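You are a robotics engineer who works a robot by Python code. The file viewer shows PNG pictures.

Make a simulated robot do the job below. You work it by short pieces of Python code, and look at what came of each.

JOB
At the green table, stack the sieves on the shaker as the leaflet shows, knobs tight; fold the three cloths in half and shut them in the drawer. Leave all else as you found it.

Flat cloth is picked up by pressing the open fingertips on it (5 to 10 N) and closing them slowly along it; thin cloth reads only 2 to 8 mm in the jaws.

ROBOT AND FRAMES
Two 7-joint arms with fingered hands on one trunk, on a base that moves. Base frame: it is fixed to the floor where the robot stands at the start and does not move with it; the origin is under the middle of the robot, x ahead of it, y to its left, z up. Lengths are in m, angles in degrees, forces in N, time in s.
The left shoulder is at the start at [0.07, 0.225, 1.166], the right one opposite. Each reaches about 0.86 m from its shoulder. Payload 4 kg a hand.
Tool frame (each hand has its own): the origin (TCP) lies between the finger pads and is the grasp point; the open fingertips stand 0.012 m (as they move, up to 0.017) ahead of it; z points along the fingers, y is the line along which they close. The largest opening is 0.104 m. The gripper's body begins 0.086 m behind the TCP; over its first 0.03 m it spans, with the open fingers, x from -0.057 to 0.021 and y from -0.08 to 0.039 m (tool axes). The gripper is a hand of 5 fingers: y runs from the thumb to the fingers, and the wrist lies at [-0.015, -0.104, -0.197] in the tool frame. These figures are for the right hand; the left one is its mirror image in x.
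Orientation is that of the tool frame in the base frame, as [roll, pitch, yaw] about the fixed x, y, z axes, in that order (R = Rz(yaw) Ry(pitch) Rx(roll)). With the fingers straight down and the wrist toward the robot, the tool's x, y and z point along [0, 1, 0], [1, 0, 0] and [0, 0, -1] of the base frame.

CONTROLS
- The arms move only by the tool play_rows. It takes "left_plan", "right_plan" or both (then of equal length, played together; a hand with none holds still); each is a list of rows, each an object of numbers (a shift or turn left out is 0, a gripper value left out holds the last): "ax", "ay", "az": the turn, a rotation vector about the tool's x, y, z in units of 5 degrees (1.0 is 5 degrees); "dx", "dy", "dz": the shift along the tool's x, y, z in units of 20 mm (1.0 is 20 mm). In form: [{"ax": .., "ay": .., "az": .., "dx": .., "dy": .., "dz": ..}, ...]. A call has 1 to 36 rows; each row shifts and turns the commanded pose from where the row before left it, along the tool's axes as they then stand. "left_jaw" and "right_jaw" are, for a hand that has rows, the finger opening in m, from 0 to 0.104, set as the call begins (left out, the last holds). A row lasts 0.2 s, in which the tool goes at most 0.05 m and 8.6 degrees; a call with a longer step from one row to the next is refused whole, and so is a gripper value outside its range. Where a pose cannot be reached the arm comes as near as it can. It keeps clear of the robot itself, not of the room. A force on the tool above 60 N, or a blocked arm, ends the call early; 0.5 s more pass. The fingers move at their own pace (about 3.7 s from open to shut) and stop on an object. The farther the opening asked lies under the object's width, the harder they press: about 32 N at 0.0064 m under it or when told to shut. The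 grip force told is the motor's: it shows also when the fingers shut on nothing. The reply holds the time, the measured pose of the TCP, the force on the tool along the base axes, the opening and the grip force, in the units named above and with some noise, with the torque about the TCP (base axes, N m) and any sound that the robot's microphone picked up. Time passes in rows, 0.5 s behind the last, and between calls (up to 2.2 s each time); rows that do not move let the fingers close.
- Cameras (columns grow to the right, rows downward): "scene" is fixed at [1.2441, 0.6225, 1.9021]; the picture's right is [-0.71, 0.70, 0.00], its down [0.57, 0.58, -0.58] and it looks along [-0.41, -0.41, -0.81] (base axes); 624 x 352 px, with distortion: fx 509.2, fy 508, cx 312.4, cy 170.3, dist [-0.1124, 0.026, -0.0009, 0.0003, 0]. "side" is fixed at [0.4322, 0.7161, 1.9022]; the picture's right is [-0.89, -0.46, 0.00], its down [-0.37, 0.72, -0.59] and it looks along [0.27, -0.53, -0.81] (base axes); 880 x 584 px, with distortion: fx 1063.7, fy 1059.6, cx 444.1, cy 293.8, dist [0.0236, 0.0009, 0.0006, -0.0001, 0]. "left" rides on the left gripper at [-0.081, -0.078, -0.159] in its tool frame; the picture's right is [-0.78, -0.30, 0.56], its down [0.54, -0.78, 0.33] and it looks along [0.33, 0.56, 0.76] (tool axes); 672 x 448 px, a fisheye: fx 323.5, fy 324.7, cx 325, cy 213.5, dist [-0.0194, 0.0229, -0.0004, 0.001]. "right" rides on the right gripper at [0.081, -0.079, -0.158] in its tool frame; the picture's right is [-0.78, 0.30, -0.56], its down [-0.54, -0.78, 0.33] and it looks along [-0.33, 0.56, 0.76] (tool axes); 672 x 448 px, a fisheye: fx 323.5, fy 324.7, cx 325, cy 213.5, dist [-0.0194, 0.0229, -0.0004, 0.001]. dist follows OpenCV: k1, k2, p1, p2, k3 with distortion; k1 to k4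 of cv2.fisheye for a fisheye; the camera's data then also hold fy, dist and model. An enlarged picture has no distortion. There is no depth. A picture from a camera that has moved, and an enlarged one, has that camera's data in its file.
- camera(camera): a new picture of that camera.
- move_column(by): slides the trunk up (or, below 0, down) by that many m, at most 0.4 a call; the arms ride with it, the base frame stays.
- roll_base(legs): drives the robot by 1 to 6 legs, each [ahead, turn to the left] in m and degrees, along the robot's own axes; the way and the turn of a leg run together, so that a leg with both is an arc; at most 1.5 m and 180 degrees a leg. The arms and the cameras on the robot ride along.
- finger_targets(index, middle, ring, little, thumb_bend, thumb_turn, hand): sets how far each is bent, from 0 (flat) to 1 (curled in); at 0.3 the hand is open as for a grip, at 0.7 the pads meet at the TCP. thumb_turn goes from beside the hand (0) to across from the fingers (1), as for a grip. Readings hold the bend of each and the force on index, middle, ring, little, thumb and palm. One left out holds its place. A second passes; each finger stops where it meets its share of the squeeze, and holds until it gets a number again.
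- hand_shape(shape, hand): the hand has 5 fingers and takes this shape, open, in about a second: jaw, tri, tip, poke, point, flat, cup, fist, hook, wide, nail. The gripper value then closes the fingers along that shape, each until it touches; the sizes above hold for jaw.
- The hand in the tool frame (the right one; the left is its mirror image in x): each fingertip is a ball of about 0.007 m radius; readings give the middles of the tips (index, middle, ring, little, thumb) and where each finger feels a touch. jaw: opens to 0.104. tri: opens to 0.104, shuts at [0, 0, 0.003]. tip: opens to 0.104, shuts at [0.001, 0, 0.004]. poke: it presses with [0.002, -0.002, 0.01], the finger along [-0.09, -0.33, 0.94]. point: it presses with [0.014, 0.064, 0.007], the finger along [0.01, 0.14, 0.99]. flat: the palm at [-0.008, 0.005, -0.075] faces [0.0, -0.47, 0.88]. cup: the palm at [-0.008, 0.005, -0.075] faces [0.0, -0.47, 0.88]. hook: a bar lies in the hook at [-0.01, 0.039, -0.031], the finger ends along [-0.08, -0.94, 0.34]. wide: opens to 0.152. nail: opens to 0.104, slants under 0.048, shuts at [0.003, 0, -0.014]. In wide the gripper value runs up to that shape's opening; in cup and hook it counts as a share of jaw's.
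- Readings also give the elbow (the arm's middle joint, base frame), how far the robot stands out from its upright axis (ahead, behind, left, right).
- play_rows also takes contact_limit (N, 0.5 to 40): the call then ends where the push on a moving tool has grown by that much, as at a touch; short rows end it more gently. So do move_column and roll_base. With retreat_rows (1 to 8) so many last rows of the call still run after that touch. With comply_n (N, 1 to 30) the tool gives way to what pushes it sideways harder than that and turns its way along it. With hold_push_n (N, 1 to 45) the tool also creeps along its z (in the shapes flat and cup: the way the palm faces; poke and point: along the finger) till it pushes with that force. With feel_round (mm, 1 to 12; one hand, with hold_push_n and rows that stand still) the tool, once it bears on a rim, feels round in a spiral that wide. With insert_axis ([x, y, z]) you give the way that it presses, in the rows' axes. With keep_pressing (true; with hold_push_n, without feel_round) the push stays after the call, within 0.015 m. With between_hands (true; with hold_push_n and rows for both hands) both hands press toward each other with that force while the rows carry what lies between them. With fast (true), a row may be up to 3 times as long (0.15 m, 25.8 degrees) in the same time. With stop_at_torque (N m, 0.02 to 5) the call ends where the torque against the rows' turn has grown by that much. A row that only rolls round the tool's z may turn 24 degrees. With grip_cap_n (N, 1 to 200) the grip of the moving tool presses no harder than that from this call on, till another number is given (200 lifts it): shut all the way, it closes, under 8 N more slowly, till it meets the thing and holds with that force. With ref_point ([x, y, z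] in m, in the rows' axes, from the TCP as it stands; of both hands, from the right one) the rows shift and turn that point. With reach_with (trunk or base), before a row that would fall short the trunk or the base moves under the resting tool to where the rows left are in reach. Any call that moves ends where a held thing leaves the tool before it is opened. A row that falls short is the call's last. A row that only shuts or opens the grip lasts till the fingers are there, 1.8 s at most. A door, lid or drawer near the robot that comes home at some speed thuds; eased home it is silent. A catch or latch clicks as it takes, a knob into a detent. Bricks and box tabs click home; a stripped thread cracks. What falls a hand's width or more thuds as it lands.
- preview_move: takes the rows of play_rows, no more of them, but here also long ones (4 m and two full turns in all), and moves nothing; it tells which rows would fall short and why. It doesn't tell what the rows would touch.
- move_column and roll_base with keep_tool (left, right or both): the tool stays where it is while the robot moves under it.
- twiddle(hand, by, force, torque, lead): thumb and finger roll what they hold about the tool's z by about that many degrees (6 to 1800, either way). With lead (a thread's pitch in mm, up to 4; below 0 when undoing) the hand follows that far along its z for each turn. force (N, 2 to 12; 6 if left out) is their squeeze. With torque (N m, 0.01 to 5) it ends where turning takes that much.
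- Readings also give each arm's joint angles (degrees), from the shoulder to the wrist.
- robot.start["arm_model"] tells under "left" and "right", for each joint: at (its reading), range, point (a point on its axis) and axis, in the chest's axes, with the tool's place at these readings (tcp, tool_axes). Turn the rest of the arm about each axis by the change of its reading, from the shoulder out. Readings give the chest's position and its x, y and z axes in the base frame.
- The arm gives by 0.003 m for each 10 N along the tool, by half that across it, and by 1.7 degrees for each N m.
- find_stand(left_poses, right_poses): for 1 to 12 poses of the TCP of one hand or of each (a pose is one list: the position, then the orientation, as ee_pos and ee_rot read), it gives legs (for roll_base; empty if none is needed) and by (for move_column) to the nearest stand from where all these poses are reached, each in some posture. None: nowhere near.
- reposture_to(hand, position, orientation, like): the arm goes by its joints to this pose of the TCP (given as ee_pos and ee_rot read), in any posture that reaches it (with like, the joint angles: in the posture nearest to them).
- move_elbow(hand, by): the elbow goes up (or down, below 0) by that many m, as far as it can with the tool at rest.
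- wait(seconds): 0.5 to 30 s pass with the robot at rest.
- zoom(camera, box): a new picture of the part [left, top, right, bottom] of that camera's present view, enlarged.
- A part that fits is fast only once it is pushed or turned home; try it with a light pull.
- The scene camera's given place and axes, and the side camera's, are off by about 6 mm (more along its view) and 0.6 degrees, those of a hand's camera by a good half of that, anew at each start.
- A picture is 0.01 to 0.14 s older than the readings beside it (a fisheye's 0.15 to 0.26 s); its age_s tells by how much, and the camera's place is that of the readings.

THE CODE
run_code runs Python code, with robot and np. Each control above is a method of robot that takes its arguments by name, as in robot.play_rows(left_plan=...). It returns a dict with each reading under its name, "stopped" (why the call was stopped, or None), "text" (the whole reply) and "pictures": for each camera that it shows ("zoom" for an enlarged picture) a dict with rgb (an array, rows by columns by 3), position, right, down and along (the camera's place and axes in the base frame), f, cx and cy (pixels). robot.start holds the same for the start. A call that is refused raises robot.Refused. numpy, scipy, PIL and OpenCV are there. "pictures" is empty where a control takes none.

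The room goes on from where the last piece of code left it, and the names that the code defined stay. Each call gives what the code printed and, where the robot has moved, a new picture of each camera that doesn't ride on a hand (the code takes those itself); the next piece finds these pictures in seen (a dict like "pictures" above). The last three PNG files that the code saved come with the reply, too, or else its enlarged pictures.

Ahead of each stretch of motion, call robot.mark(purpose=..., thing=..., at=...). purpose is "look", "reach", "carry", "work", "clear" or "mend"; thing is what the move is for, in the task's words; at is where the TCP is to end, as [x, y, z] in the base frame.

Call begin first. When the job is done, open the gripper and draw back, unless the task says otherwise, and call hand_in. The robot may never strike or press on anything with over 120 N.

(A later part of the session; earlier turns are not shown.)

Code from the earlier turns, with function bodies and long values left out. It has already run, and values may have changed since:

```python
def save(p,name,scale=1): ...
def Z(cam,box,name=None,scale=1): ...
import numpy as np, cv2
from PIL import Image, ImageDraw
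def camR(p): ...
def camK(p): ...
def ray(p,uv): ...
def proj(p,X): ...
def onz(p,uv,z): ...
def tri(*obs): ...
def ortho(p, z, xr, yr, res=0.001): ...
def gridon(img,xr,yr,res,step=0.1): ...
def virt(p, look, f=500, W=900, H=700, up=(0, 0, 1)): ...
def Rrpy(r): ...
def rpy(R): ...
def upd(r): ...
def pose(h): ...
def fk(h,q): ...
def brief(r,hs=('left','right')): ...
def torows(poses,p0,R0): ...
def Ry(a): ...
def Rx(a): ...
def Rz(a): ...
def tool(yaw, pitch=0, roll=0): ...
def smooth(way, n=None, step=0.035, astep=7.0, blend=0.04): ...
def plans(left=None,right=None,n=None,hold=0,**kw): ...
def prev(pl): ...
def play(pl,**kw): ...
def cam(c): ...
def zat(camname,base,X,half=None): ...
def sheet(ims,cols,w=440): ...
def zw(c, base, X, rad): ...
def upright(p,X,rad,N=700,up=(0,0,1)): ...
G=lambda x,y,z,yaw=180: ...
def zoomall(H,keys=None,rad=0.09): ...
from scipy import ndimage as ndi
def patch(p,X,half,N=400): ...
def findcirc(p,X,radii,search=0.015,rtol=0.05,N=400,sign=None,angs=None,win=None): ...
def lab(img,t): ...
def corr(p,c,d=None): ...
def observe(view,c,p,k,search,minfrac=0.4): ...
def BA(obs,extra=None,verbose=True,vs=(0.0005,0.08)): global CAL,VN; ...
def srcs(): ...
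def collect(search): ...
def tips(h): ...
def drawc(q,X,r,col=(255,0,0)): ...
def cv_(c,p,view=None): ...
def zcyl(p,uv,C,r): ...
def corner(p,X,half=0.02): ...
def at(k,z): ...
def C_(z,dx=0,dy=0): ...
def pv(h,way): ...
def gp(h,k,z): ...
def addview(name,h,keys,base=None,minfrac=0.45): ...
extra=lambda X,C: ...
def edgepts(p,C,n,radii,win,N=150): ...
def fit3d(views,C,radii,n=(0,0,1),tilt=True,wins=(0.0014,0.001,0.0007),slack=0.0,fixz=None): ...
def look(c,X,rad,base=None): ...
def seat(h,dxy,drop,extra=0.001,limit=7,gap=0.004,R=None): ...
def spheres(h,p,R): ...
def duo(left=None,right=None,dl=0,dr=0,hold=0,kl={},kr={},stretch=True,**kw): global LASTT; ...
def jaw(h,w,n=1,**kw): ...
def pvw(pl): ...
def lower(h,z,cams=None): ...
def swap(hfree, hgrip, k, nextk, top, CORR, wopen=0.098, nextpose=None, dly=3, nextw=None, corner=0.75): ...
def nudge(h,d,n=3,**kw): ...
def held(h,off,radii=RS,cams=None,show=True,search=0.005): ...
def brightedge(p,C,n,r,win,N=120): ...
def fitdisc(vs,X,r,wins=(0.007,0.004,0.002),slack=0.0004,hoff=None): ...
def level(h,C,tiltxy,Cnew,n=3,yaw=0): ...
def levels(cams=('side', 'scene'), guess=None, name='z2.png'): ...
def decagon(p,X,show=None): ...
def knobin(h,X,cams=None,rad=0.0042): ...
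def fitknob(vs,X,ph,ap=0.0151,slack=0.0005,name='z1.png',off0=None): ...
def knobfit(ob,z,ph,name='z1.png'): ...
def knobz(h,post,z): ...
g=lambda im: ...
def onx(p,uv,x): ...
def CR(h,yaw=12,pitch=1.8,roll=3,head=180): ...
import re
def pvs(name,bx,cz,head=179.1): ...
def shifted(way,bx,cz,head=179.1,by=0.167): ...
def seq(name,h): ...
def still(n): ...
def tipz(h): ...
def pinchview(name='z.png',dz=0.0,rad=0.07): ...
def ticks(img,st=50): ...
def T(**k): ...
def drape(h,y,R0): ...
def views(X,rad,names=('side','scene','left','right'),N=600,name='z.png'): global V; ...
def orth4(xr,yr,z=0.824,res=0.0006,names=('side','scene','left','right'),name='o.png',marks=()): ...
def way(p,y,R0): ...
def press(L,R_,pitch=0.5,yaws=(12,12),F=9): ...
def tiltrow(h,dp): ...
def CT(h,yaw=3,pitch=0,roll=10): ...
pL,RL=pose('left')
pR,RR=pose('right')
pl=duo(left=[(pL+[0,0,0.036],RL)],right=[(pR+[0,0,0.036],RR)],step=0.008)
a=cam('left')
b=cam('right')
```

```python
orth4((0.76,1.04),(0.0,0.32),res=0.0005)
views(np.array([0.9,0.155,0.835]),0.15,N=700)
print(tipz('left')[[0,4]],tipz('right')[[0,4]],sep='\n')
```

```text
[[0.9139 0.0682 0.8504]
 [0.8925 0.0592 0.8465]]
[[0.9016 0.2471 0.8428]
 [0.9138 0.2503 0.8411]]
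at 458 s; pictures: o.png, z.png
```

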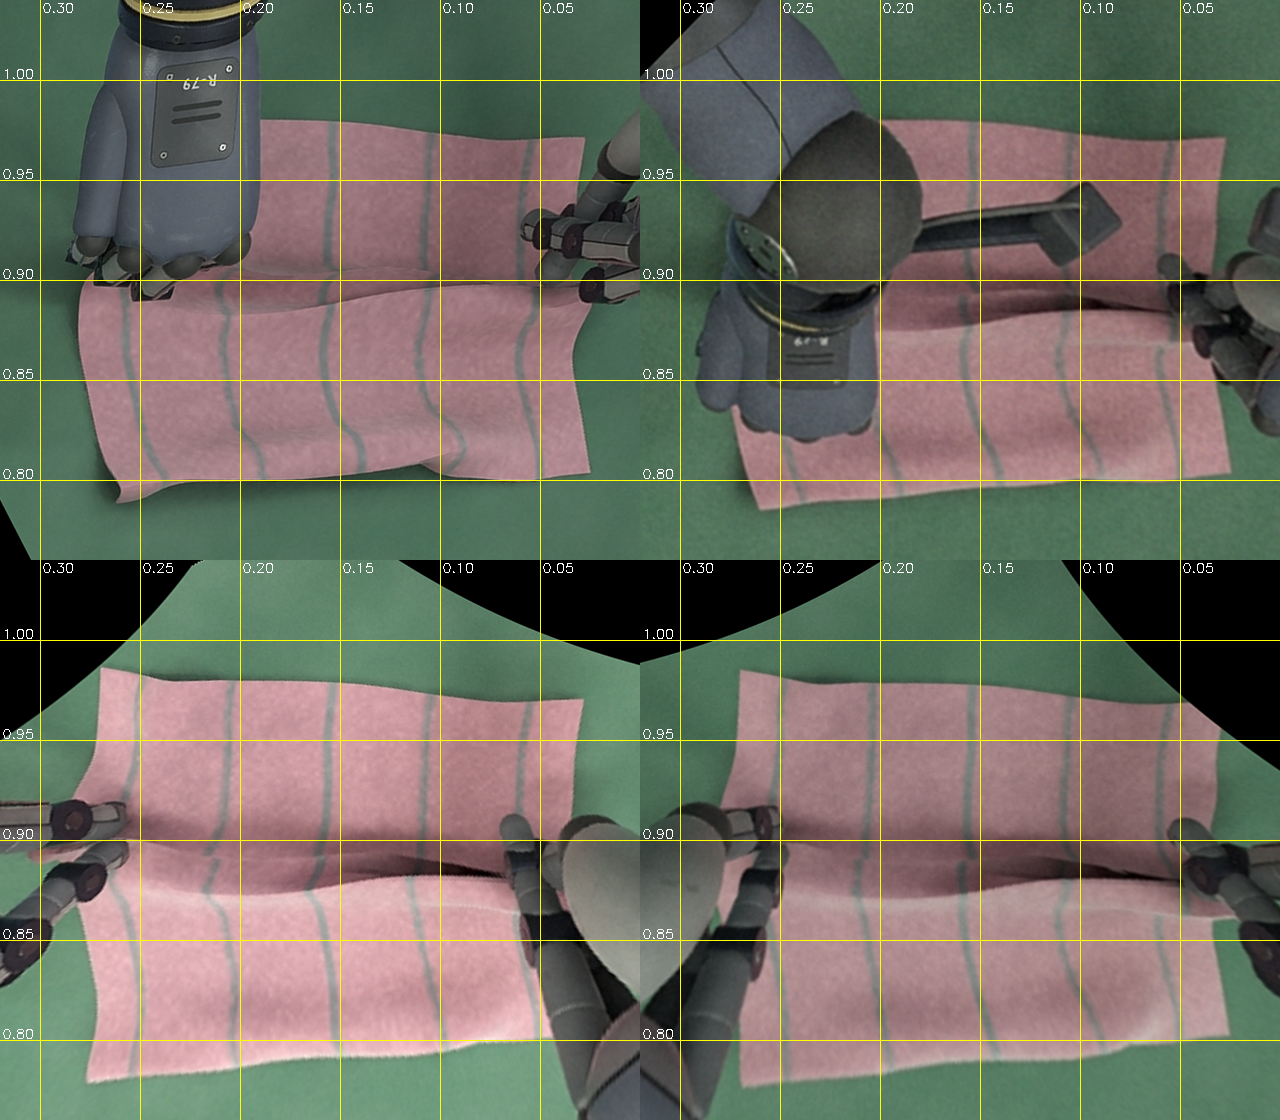

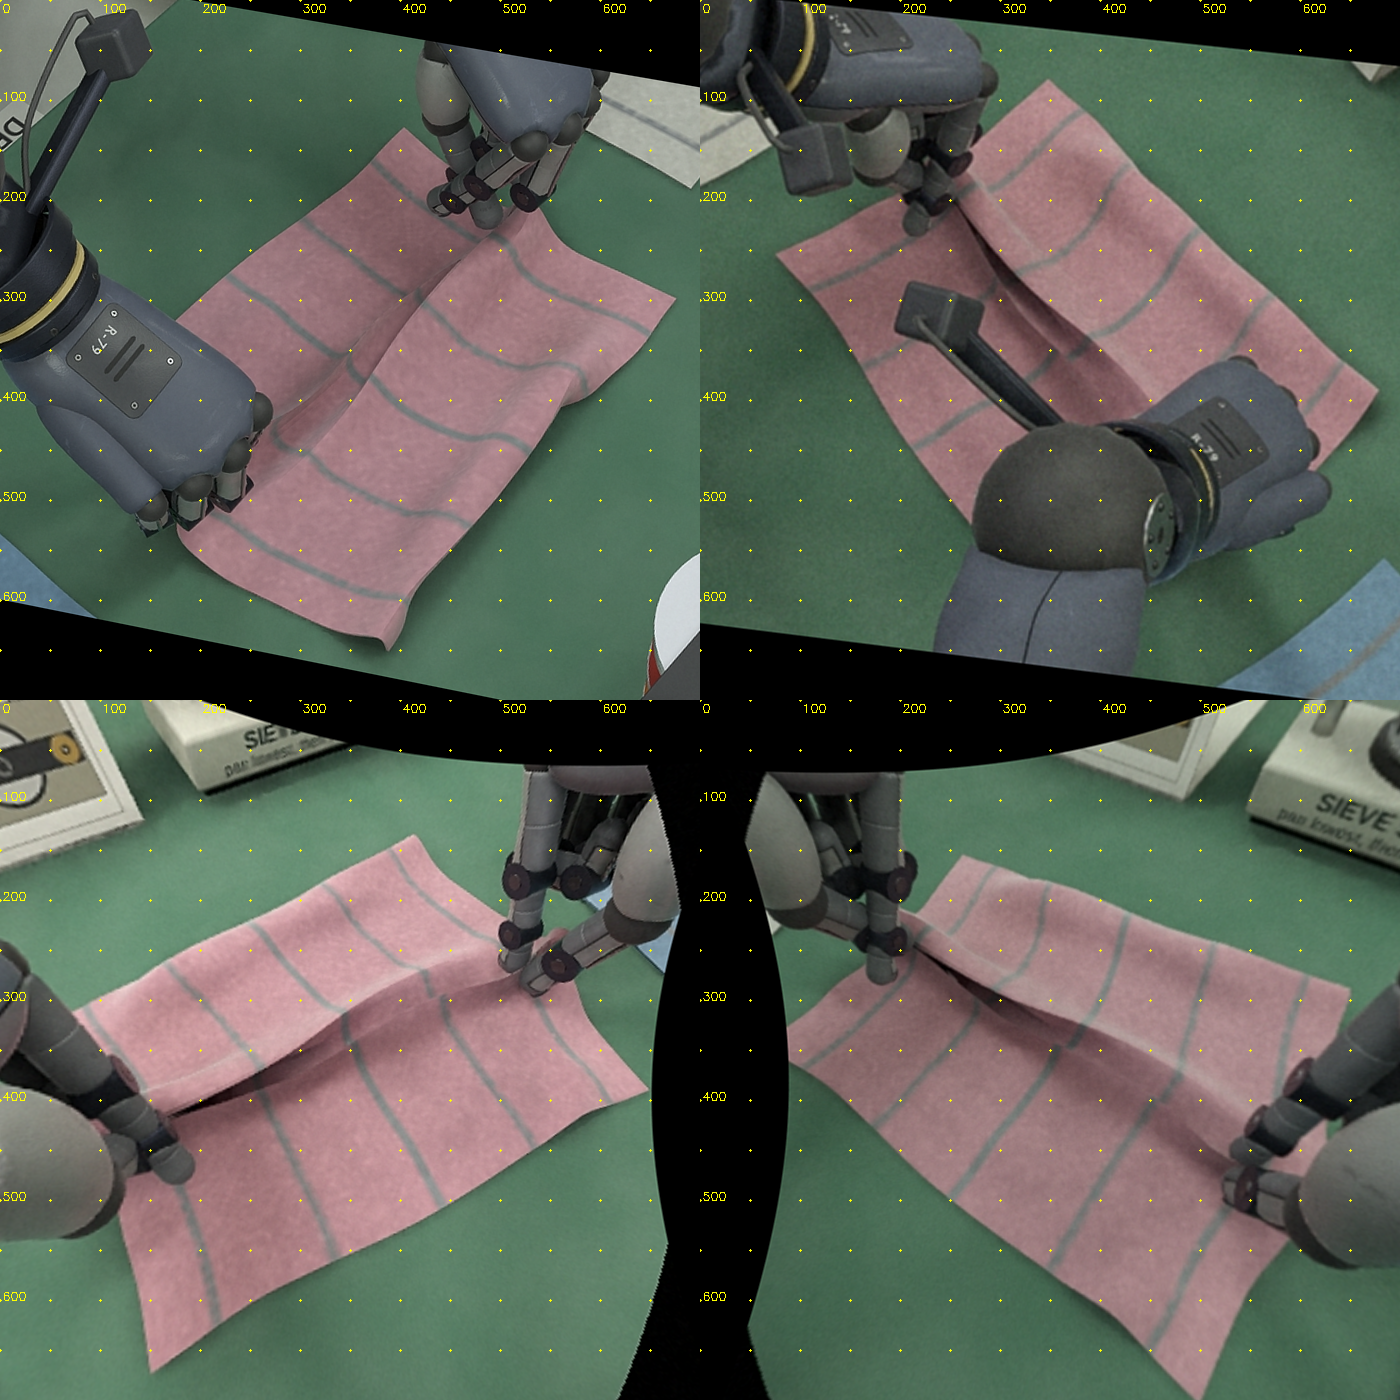

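```python
def CT(h,yaw=9,pitch=0,roll=5): return CR(h,yaw,pitch,roll)
robot.mark(purpose='mend',thing='pink cloth',at=[0.979,0.247,0.838])
r=play(still(1),left_jaw=0.028,right_jaw=0.028)
pL,RL=pose('left'); pR,RR=pose('right')
def way(h,p,R0,x,y): return [(p+[0,0,0.026],R0),((x-0.004,y,0.865),CT(h,pitch=-6)),((x,y,0.840),CT(h,pitch=-6))]
pl=duo(left=way('left',pL,RL,0.969,0.058),right=way('right',pR,RR,0.979,0.247),step=0.018,blend=0.012)
r=play(pl)
print(tipz('left')[[0,4]],tipz('right')[[0,4]],sep='\n')
orth4((0.76,1.04),(0.0,0.32),res=0.0005,marks=[tipz('left')[0],tipz('right')[0]])
```

```text
t 459.4 stopped None base [1.5698, 0.1702, 179.2] chest [1.5739, 0.169, 1.235]
  left [0.8983, 0.0649, 0.8449] [-179.7, 10.2, -93.0] F [0.9, -2.4, -0.7] T [0.16, 0.28, -0.15] w 0.0304 g 0.1 tip ff [0.0, 0.0, 0.0, 0.1, 0.0, 0.0] q [60.9, 27.7, -76.6, 71.5, 44.0, -48.6, 53.7] el [1.233, -0.187, 1.093]
  right [0.8988, 0.2508, 0.8447] [-180.0, -10.0, -86.9] F [0.0, -0.2, -1.0] T [0.02, 0.04, -0.06] w 0.0294 g 0.1 tip ff [0.0, 0.0, 0.0, 0.0, 0.1, 0.0] q [49.6, 17.0, -54.0, 68.4, 31.6, -57.2, 41.3] el [1.258, 0.48, 1.036]
  > left_mean force: [0.86, -2.47, -0.62]
  > right_mean force: [-0.08, -0.23, -1.03]
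  > left joints allow a turn about the tool's z of: [70.0, -90.0]
  > right joints allow a turn about the tool's z of: [80.0, -70.0]
rows 8 least gap between hands 0.022
t 461.5 stopped None base [1.5698, 0.1702, 179.2] chest [1.5741, 0.169, 1.2341]
  left [0.9698, 0.0581, 0.8397] [-174.1, 5.2, -99.1] F [-0.4, -0.9, 1.7] T [-0.1, -0.14, -0.04] w 0.0294 g 0.1 tip ff [0.0, 0.0, 0.1, 0.1, 0.1, 0.0] q [60.6, 34.0, -79.8, 85.8, 45.5, -56.8, 52.4] el [1.248, -0.219, 1.097]
  right [0.9792, 0.2471, 0.84] [-174.0, -5.0, -81.0] F [-0.4, -1.6, 0.2] T [0.17, -0.07, 0.14] w 0.0294 g 0.1 tip ff [0.0, 0.0, 0.1, 0.0, 0.1, 0.1] q [45.5, 22.1, -56.5, 84.7, 32.3, -69.4, 41.2] el [1.279, 0.507, 1.023]
  > left joints allow a turn about the tool's z of: [100.0, -120.0]
  > right joints allow a turn about the tool's z of: [110.0, -100.0]
[[0.95   0.0619 0.8329]
 [0.9919 0.0543 0.8396]]
[[0.9588 0.2441 0.8341]
 [1.0012 0.2504 0.8378]]
at 461 s; pictures: scene, side, o.png
```

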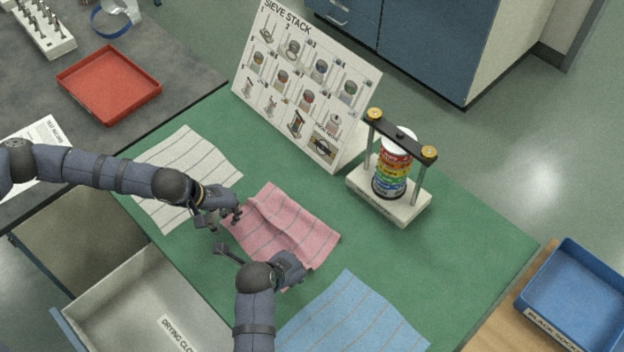

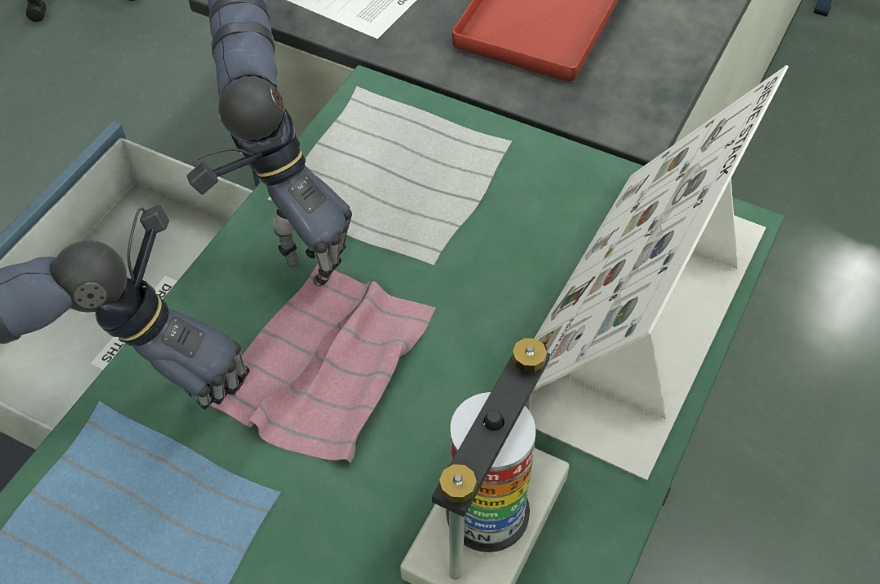

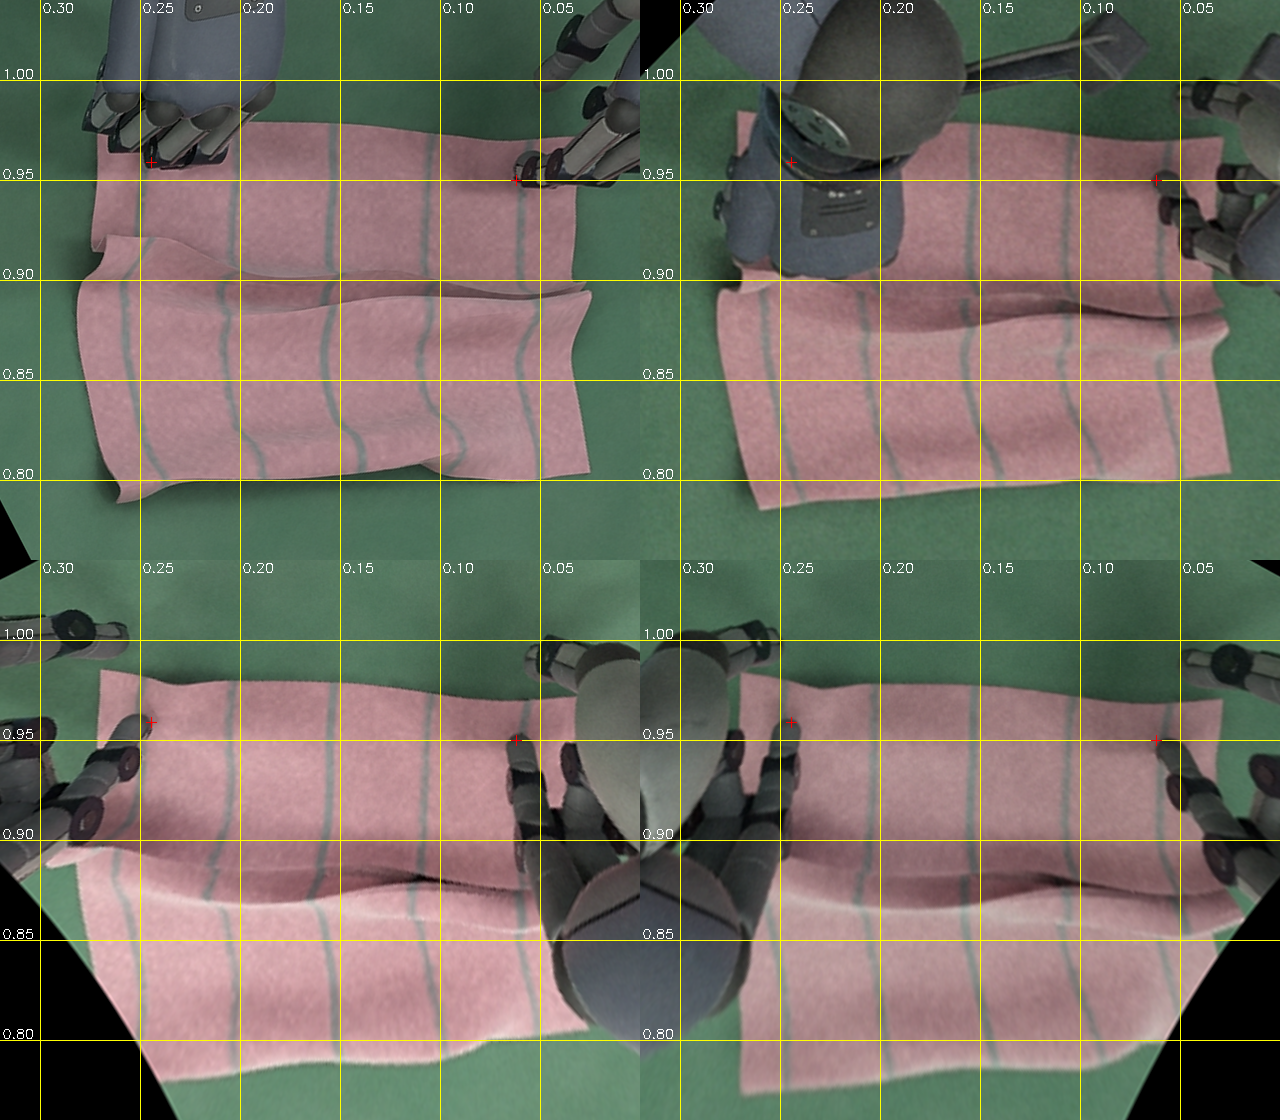

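```python
robot.mark(purpose='mend',thing='pink cloth',at=[1.10,0.247,0.835])
rows=[dict(dz=0.2)]+[dict(dx=0.0)]*3
r=play({'left_plan':rows,'right_plan':rows},hold_push_n=6)
pL,RL=pose('left'); pR,RR=pose('right')
pl=duo(left=[(pL+[0.128,-0.005,0],RL)],right=[(pR+[0.118,0.0,0],RR)],step=0.014)
r=play(pl,hold_push_n=6)
print(tipz('left')[[0,4]],tipz('right')[[0,4]],sep='\n')
orth4((0.80,1.14),(-0.01,0.32),res=0.0006,marks=[tipz('left')[0],tipz('right')[0]])
```

```text
t 462.8 stopped None base [1.5698, 0.1702, 179.2] chest [1.575, 0.169, 1.2342]
  left [0.9693, 0.0589, 0.8346] [-174.3, 5.0, -98.9] F [-2.2, -1.8, 6.2] T [-0.2, -0.08, 0.07] w 0.0297 g 0.0 tip ff [0.0, 0.0, 0.0, 0.0, 0.0, 0.0] q [60.0, 33.5, -79.8, 85.1, 44.6, -56.3, 52.6] el [1.248, -0.216, 1.094]
  right [0.9799, 0.2463, 0.8341] [-174.4, -5.0, -81.1] F [-1.2, -0.1, 5.6] T [0.31, -0.07, 0.12] w 0.0297 g 0.0 tip ff [0.1, 0.1, 0.1, 0.0, 0.0, 0.1] q [44.9, 22.0, -56.6, 84.2, 31.5, -68.4, 41.4] el [1.281, 0.507, 1.0211]
  > left_mean force: [-0.97, -0.61, 3.08]
  > right_mean force: [-0.9, -0.55, 4.92]
  > left joints allow a turn about the tool's z of: [100.0, -110.0]
  > right joints allow a turn about the tool's z of: [110.0, -100.0]
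rows 11 least gap between hands 0.021
t 465.5 stopped None base [1.5698, 0.1702, 179.2] chest [1.5738, 0.1691, 1.2341]
  left [1.0968, 0.0538, 0.8346] [-174.3, 5.0, -99.0] F [-4.1, -0.6, 3.2] T [0.06, -0.06, 0.01] w 0.0267 g 0.0 tip ff [0.0, 0.0, 0.1, 0.0, 0.0, 0.0] q [50.8, 45.1, -79.8, 113.6, 31.1, -65.8, 68.1] el [1.304, -0.272, 1.081]
  right [1.0969, 0.2471, 0.8343] [-174.3, -5.0, -81.1] F [-3.6, -1.8, 3.1] T [0.22, -0.11, -0.16] w 0.0288 g 0.1 tip ff [0.1, 0.1, 0.0, 0.0, 0.0, 0.1] q [33.1, 30.6, -57.6, 110.3, 23.1, -77.5, 52.8] el [1.341, 0.551, 0.995]
  > left joints allow a turn about the tool's z of: [210.0, -120.0]
  > right joints allow a turn about the tool's z of: [60.0, -210.0]
[[1.0801 0.0568 0.8286]
 [1.1189 0.05   0.8344]]
[[1.0765 0.2441 0.8285]
 [1.1189 0.2503 0.832 ]]
at 466 s; pictures: scene, side, o.png
```

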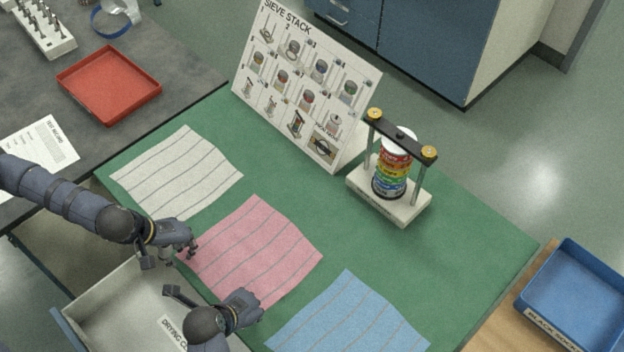

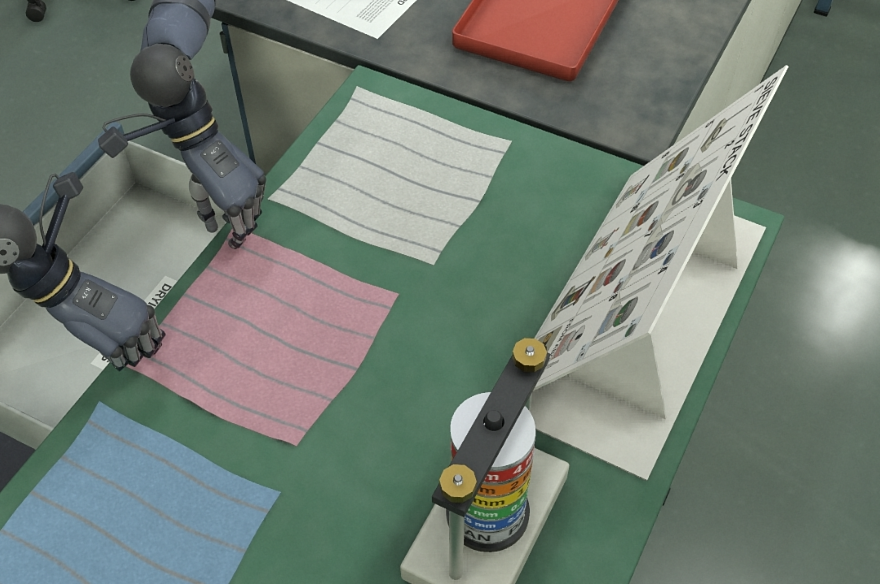

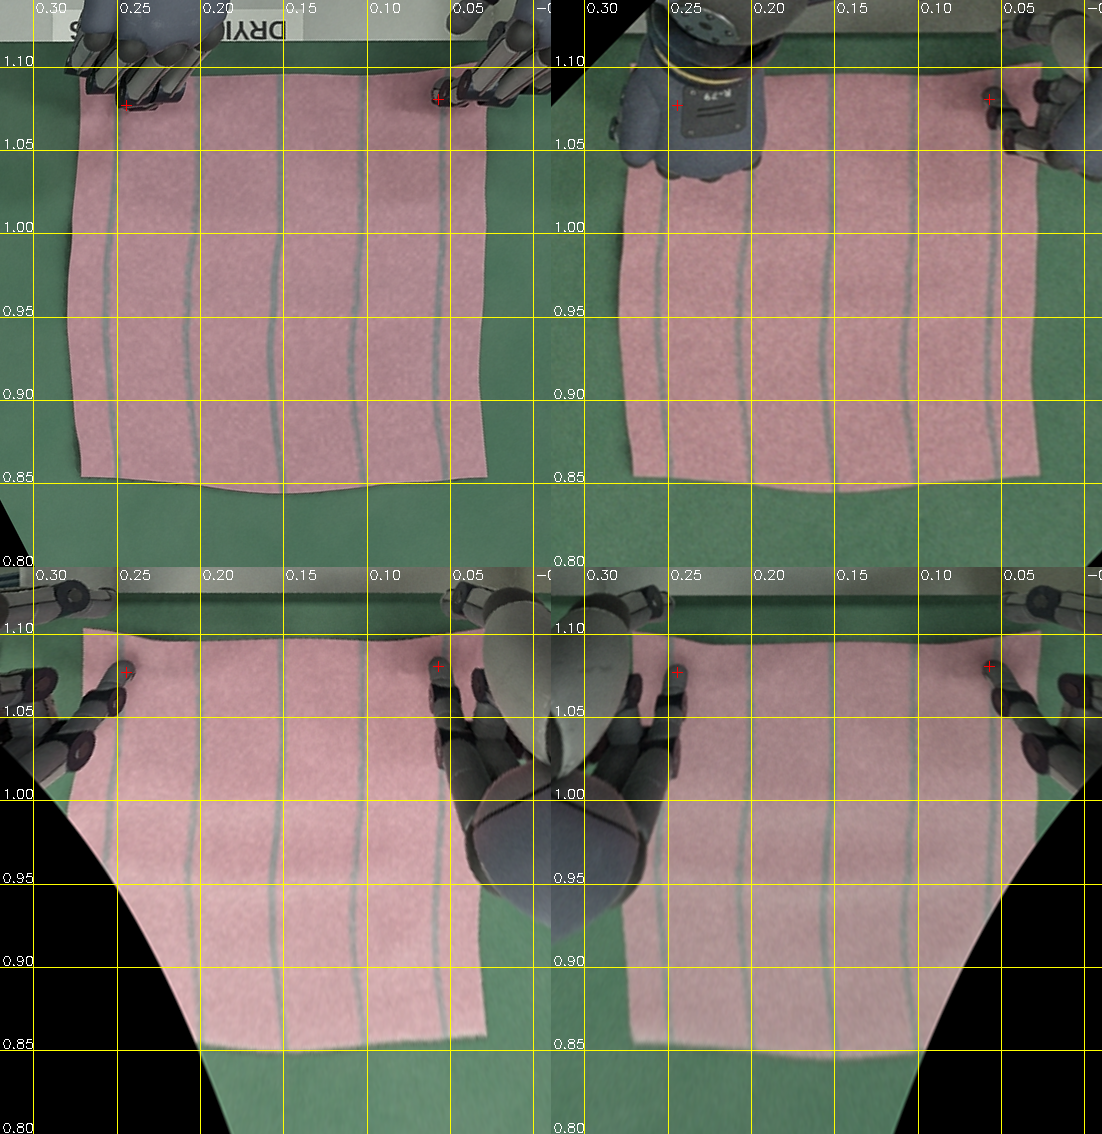

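```python
X=np.array([0.977,0.15,0.824]); xr=(0.84,1.11); yr=(0.02,0.29); ims=[]; prof=[]
for c in('side','left','right'):
    p=look(c,X,0.16,base=cam(c)) if c=='side' else corr(cam(c),c)
    o=ortho(p,0.824,xr,yr,0.0006).astype(float)[...,0]
    f=ndi.median_filter(o,size=(3,25)); f=ndi.gaussian_filter(f,(2,4)); f=f/ndi.gaussian_filter(f,(30,20))
    im=np.clip(128+(f-1)*2500,0,255).astype(np.uint8)
    ims.append(gridon(np.dstack([im]*3),xr,yr,0.0006,0.05))
Image.fromarray(np.hstack(ims)).save('o.png')
pinchview(dz=0,rad=0.12)
```

```text
at 466 s; pictures: o.png, z.png
```

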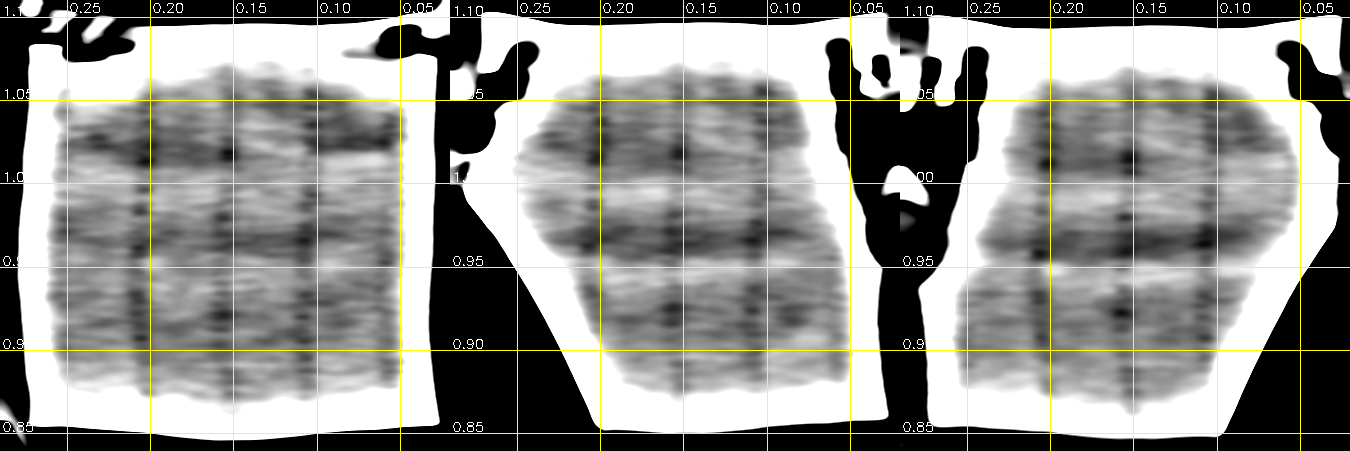

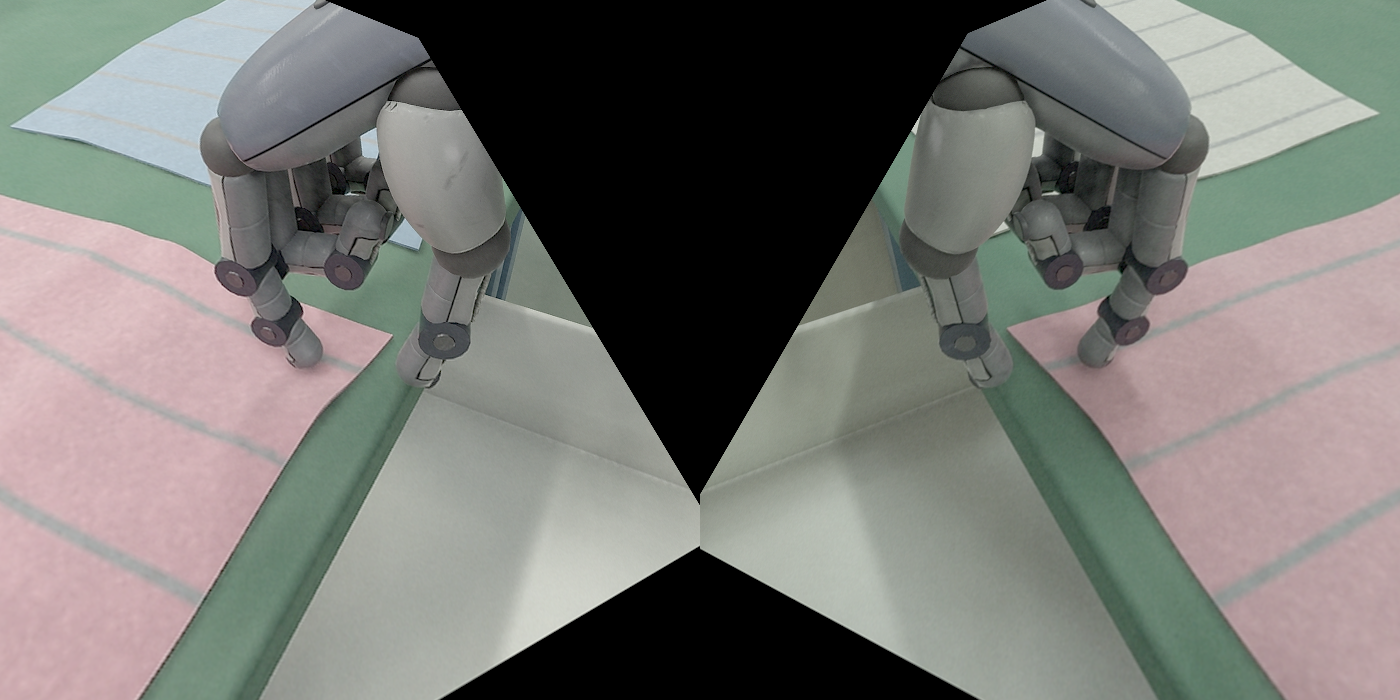

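```python
def overto(L,R_,pitch=0.0,yaws=(9,9),rise=0.02,z=0.838,w=0.045,step=0.022):
    pL,RL=pose('left'); pR,RR=pose('right')
    def way(h,p,R0,q,yw): return [(p+[0,0,rise],R0),((q[0],q[1],max(p[2]+rise,0.855)),CT(h,yw,pitch)),((q[0],q[1],z),CT(h,yw,pitch))]
    pl=duo(left=way('left',pL,RL,L,yaws[0]),right=way('right',pR,RR,R_,yaws[1]),step=step,blend=0.015)
    return play(pl,left_jaw=w,right_jaw=w)
robot.mark(purpose='reach',thing='pink cloth',at=[0.977,0.253,0.838])
r=overto((0.977,0.056),(0.977,0.253),z=0.840)
print(tipz('left')[[0,4]],tipz('right')[[0,4]],sep='\n')
orth4((0.83,1.13),(0.0,0.31),res=0.0005,marks=list(tipz('left')[[0,4]])+list(tipz('right')[[0,4]]))
```

```text
rows 8 least gap between hands 0.026
t 467.8 stopped None base [1.5698, 0.1702, 179.2] chest [1.5743, 0.169, 1.2352]
  left [0.9779, 0.0558, 0.8384] [-179.8, 4.9, -99.2] F [-1.0, -2.3, -0.5] T [0.19, -0.1, -0.15] w 0.046 g 0.1 tip ff [0.1, 0.0, 0.0, 0.1, 0.2, 0.0] q [56.0, 36.6, -77.5, 91.7, 35.2, -55.2, 57.7] el [1.266, -0.232, 1.084]
  right [0.9782, 0.2522, 0.8377] [-179.8, -5.1, -80.8] F [-0.5, -1.5, -0.4] T [0.22, -0.18, 0.12] w 0.0441 g 0.0 tip ff [0.0, 0.0, 0.0, 0.0, 0.0, 0.1] q [41.2, 23.8, -54.6, 88.5, 26.0, -65.1, 42.6] el [1.298, 0.517, 1.011]
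  > left joints allow a turn about the tool's z of: [120.0, -140.0]
  > right joints allow a turn about the tool's z of: [120.0, -110.0]
[[0.9486 0.0615 0.8341]
 [1.0088 0.0507 0.8353]]
[[0.9487 0.2475 0.8335]
 [1.0079 0.2566 0.8348]]
at 468 s; pictures: scene, side, o.png
```

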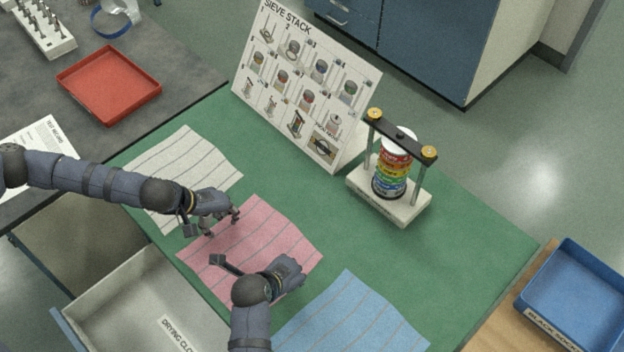

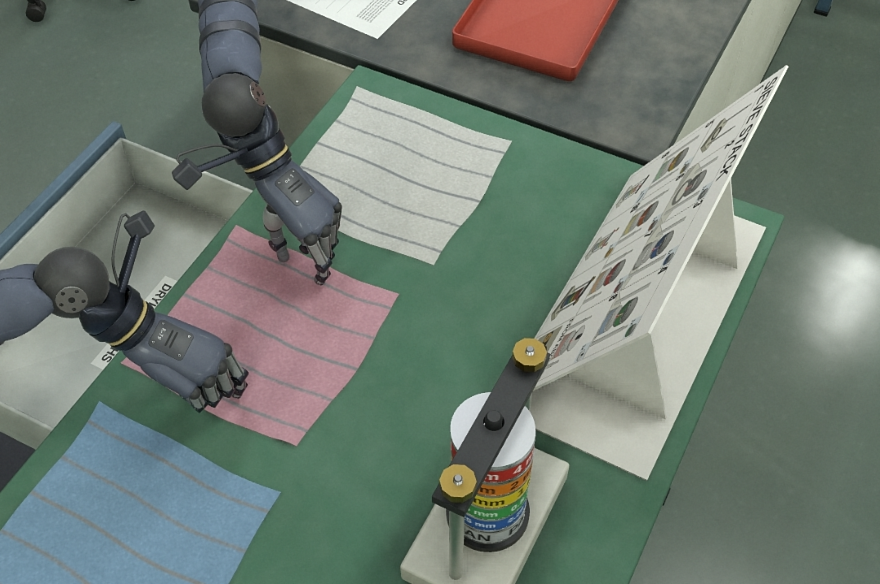

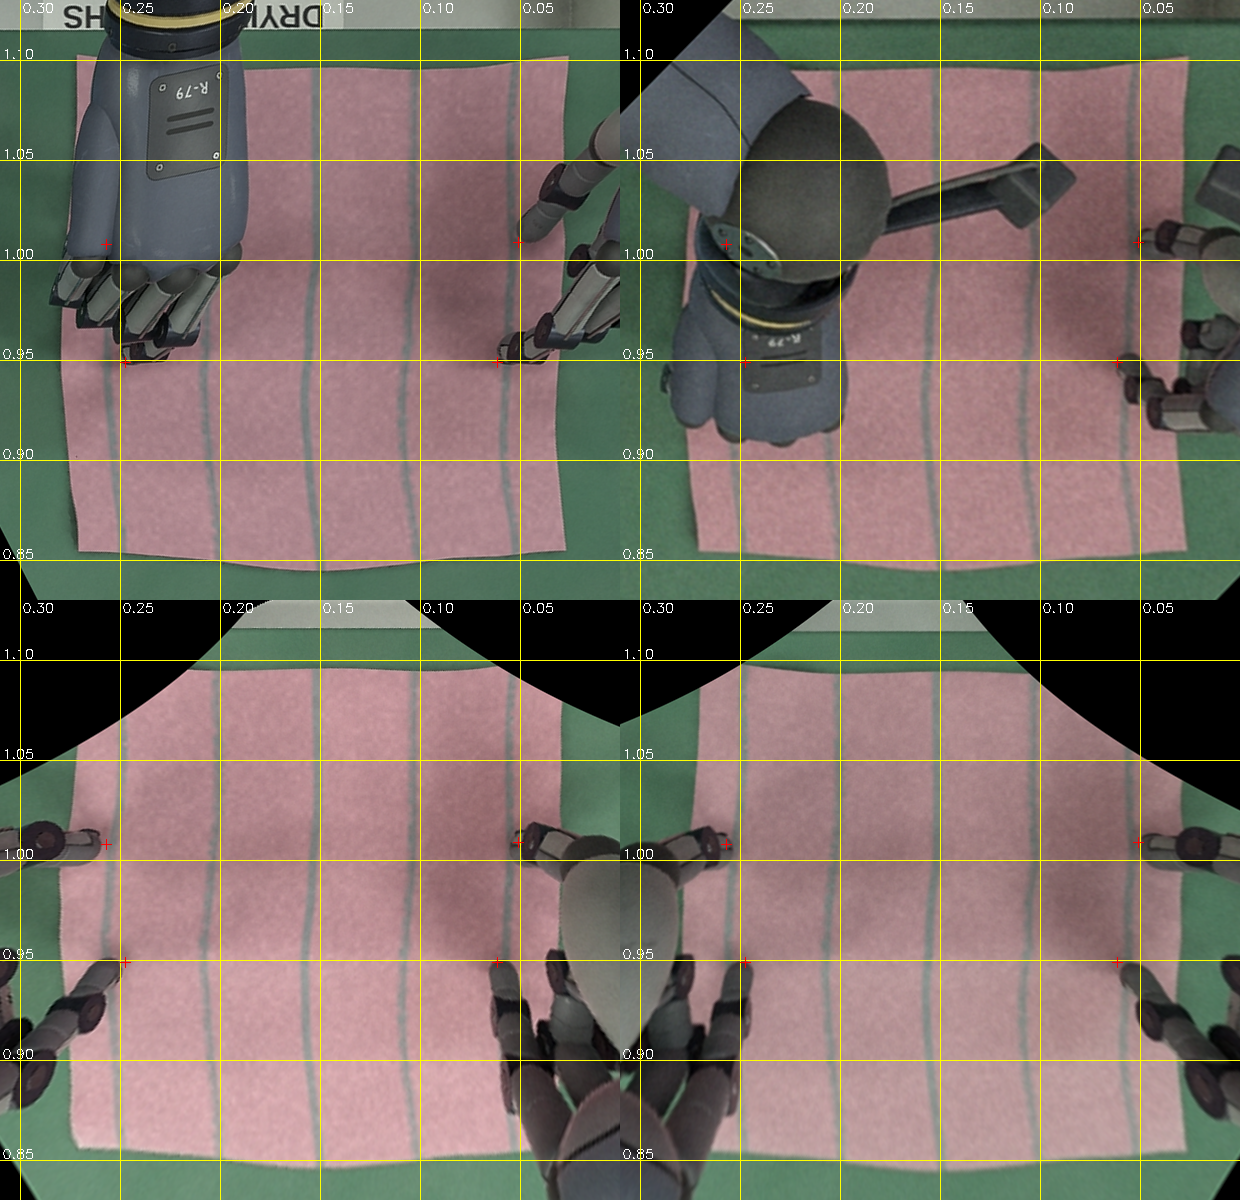

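```python
pL,RL=pose('left'); pR,RR=pose('right')
pl=duo(left=[((0.9757,0.056,0.8335),CT('left',pitch=0.25))],right=[((0.976,0.253,0.8332),CT('right',pitch=0.25))],step=0.006)
for k in pl: pl[k]+= [dict(dx=0.0)]*3
r=play(pl,hold_push_n=6,grip_cap_n=14)
print(tipz('left')[[0,4]],tipz('right')[[0,4]],sep='\n')
robot.mark(purpose='work',thing='pink cloth',at=[0.976,0.253,0.832])
r=play({'left_plan':[dict(dz=0.002)]+[dict(dx=0.0)]*5,'right_plan':[dict(dz=0.002)]+[dict(dx=0.0)]*5},hold_push_n=6,left_jaw=0.0,right_jaw=0.0)
print(tipz('left')[[0,4]],tipz('right')[[0,4]],sep='\n')
pinchview(rad=0.055)
```

```text
rows 1 least gap between hands 0.034
t 469.1 stopped None base [1.5698, 0.1702, 179.2] chest [1.5762, 0.1689, 1.2352]
  left [0.9761, 0.0561, 0.833] [180.0, 5.1, -98.8] F [-0.5, -3.3, 8.0] T [-0.02, -0.33, -0.25] w 0.0437 g 0.2 tip ff [0.0, 0.1, 0.1, 0.1, 0.1, 0.0] q [55.4, 35.9, -77.4, 90.3, 34.7, -54.5, 57.8] el [1.266, -0.229, 1.081]
  right [0.9772, 0.2526, 0.8321] [179.9, -4.9, -81.0] F [0.9, -0.4, 6.4] T [0.21, -0.24, 0.04] w 0.0449 g 0.1 tip ff [0.1, 0.0, 0.1, 0.0, 0.1, 0.0] q [40.9, 23.4, -54.7, 87.4, 25.1, -64.1, 42.7] el [1.299, 0.515, 1.009]
  > left_mean force: [-0.48, -2.63, 7.07]
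  > right_mean force: [0.68, -0.63, 5.91]
  > left joints allow a turn about the tool's z of: [120.0, -130.0]
  > right joints allow a turn about the tool's z of: [120.0, -110.0]
[[0.9467 0.0616 0.8288]
 [1.0069 0.0503 0.829 ]]
[[0.9476 0.2481 0.828 ]
 [1.008  0.2573 0.8292]]
t 472.4 stopped stopped in row 2 (right hand): the held thing left the tool; the commanded pose is now the measured one base [1.5698, 0.1702, 179.2] chest [1.5754, 0.1691, 1.235]
  left [0.9758, 0.057, 0.835] [179.8, 5.2, -98.8] F [2.1, -1.1, 4.6] T [0.07, 0.04, -0.06] w 0.0 g 13.6 tip ff [0.0, 0.1, 0.0, 0.0, 0.0, 0.0] q [55.4, 36.1, -77.2, 90.7, 34.5, -54.6, 58.0] el [1.266, -0.23, 1.081]
  right [0.9778, 0.2522, 0.8321] [179.9, -4.9, -81.1] F [2.5, -2.4, 2.3] T [0.15, 0.02, -0.2] w 0.0 g 13.9 tip ff [0.0, 0.1, 0.1, 0.1, 0.1, 0.1] q [40.7, 23.4, -54.7, 87.7, 24.9, -64.3, 42.9] el [1.299, 0.515, 1.008]
  > left_mean force: [0.35, -1.37, 7.47]
  > right_mean force: [5.05, -0.98, 7.0]
  > left joints allow a turn about the tool's z of: [120.0, -130.0]
  > right joints allow a turn about the tool's z of: [120.0, -110.0]
  > stopped in row 2 (right hand): the held thing left the tool; the commanded pose is now the measured one
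[[0.9793 0.0604 0.8334]
 [0.992  0.0543 0.8323]]
[[0.9827 0.2492 0.8302]
 [0.9907 0.2535 0.8284]]
at 472 s; pictures: scene, side, z.png
```

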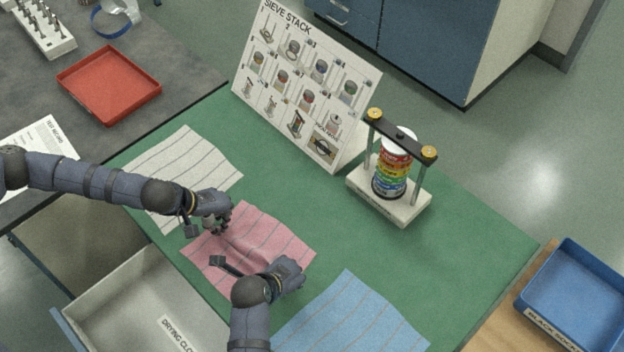

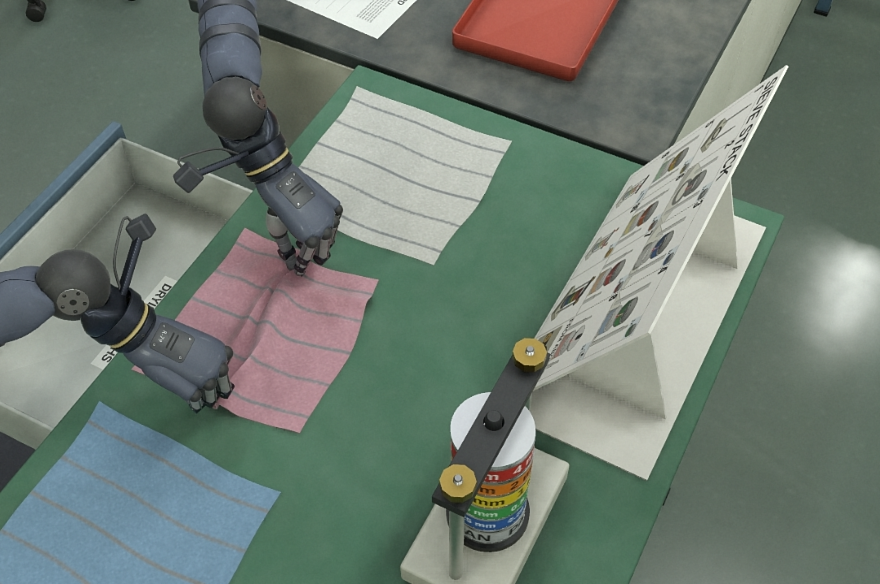

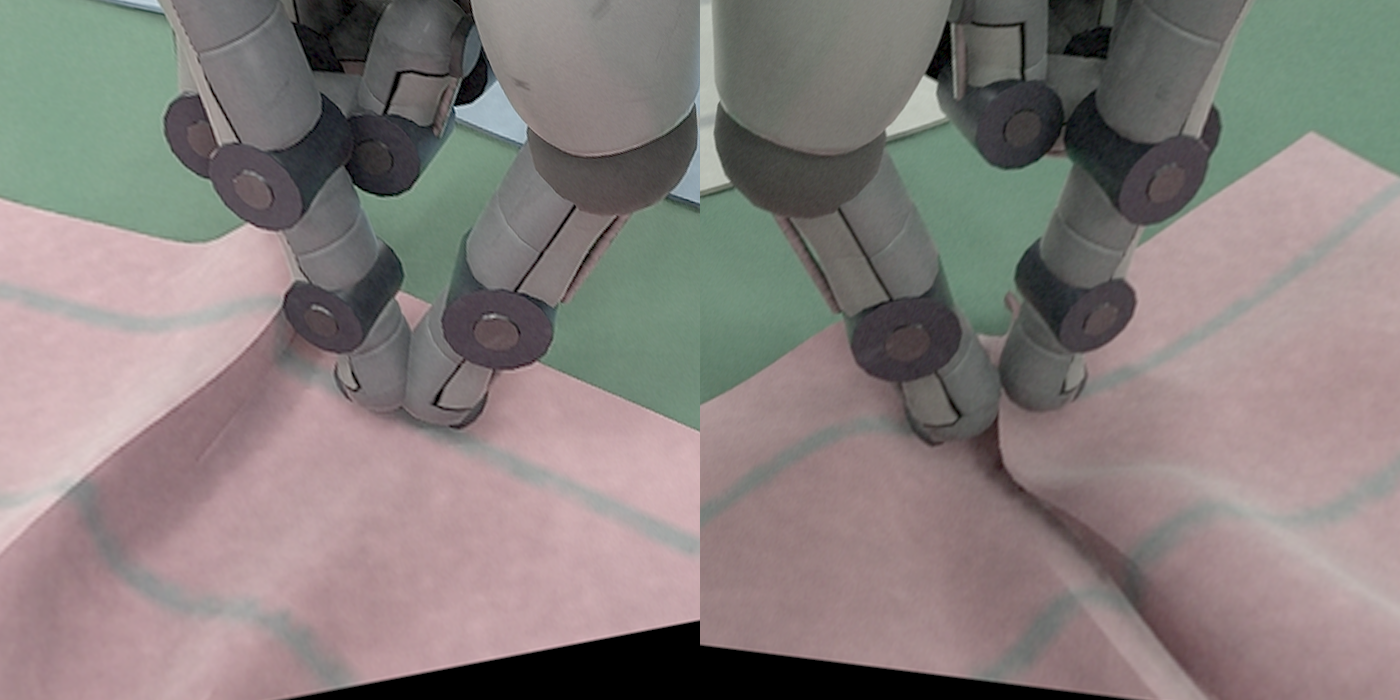

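```python
def CE(h,pitch,yaw=10,roll=2): return CR(h,yaw,pitch,roll)
YC={'pink':(0.056,0.248),'white':(-0.253,-0.061),'blue':(0.355,0.547)}
def seq(name,h):
    i=0 if h=='left' else 1; y=YC[name][i]; dy=0.148+(-0.096,0.096)[i]
    return [((1.085,y,0.834),CE(h,-3)),((1.118,y,0.818),CE(h,45)),((1.14,y,0.90),CE(h,40)),((1.16,y,1.06),CE(h,25)),((1.20,dy,1.06),CE(h,20)),((1.275,dy,0.93),CE(h,12)),((1.15,dy,0.80),CE(h,25)),((1.256,dy,0.705),CE(h,6))]
def pvs(name,bx,cz,head=179.2):
    pl={h+'_plan':torows(shifted(seq(name,h),bx,cz,head,by=0.169),*pose(h)) for h in('left','right')}
    r=robot.preview_move(**pl); print(name,bx,cz,head,[re.sub(r'; the last.*|; with reach.*|\(1 is at the shoulder\)| hand would fall short|; another.*','',l) for l in r['text'].split('\n') if 'fingertips' not in l])
for bx,cz in((1.66,1.235),(1.70,1.235),(1.735,1.2),(1.70,1.30)):
    pvs('pink',bx,cz); pvs('white',bx,cz,192); pvs('blue',bx,cz,168)
```

```text
pink 1.66 1.235 179.2 ['left: row 6 (row 6: joint 4 at its end ; short by 0.123 m and 6.0 degrees']
white 1.66 1.235 192 ['right: row 5, 6, 7 (row 5: joint 4 at its end ; short by 0.049 m and 1.0 degrees']
blue 1.66 1.235 168 ['left: row 5, 6, 7 (row 5: joint 4 at its end ; short by 0.087 m and 2.0 degrees']
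pink 1.7 1.235 179.2 ['every row is in reach']
white 1.7 1.235 192 ['every row is in reach']
blue 1.7 1.235 168 ['left: row 6 (row 6: joint 4 at its end ; short by 0.151 m and 8.0 degrees']
pink 1.735 1.2 179.2 ['every row is in reach']
white 1.735 1.2 192 ['every row is in reach']
blue 1.735 1.2 168 ['every row is in reach']
pink 1.7 1.3 179.2 ['every row is in reach']
white 1.7 1.3 192 ["right: row 2 (row 2: the arm would meet the robot's body; short by 0.002 m and 3.0 degrees"]
blue 1.7 1.3 168 ['every row is in reach']
at 472 s; pictures: scene, side
```

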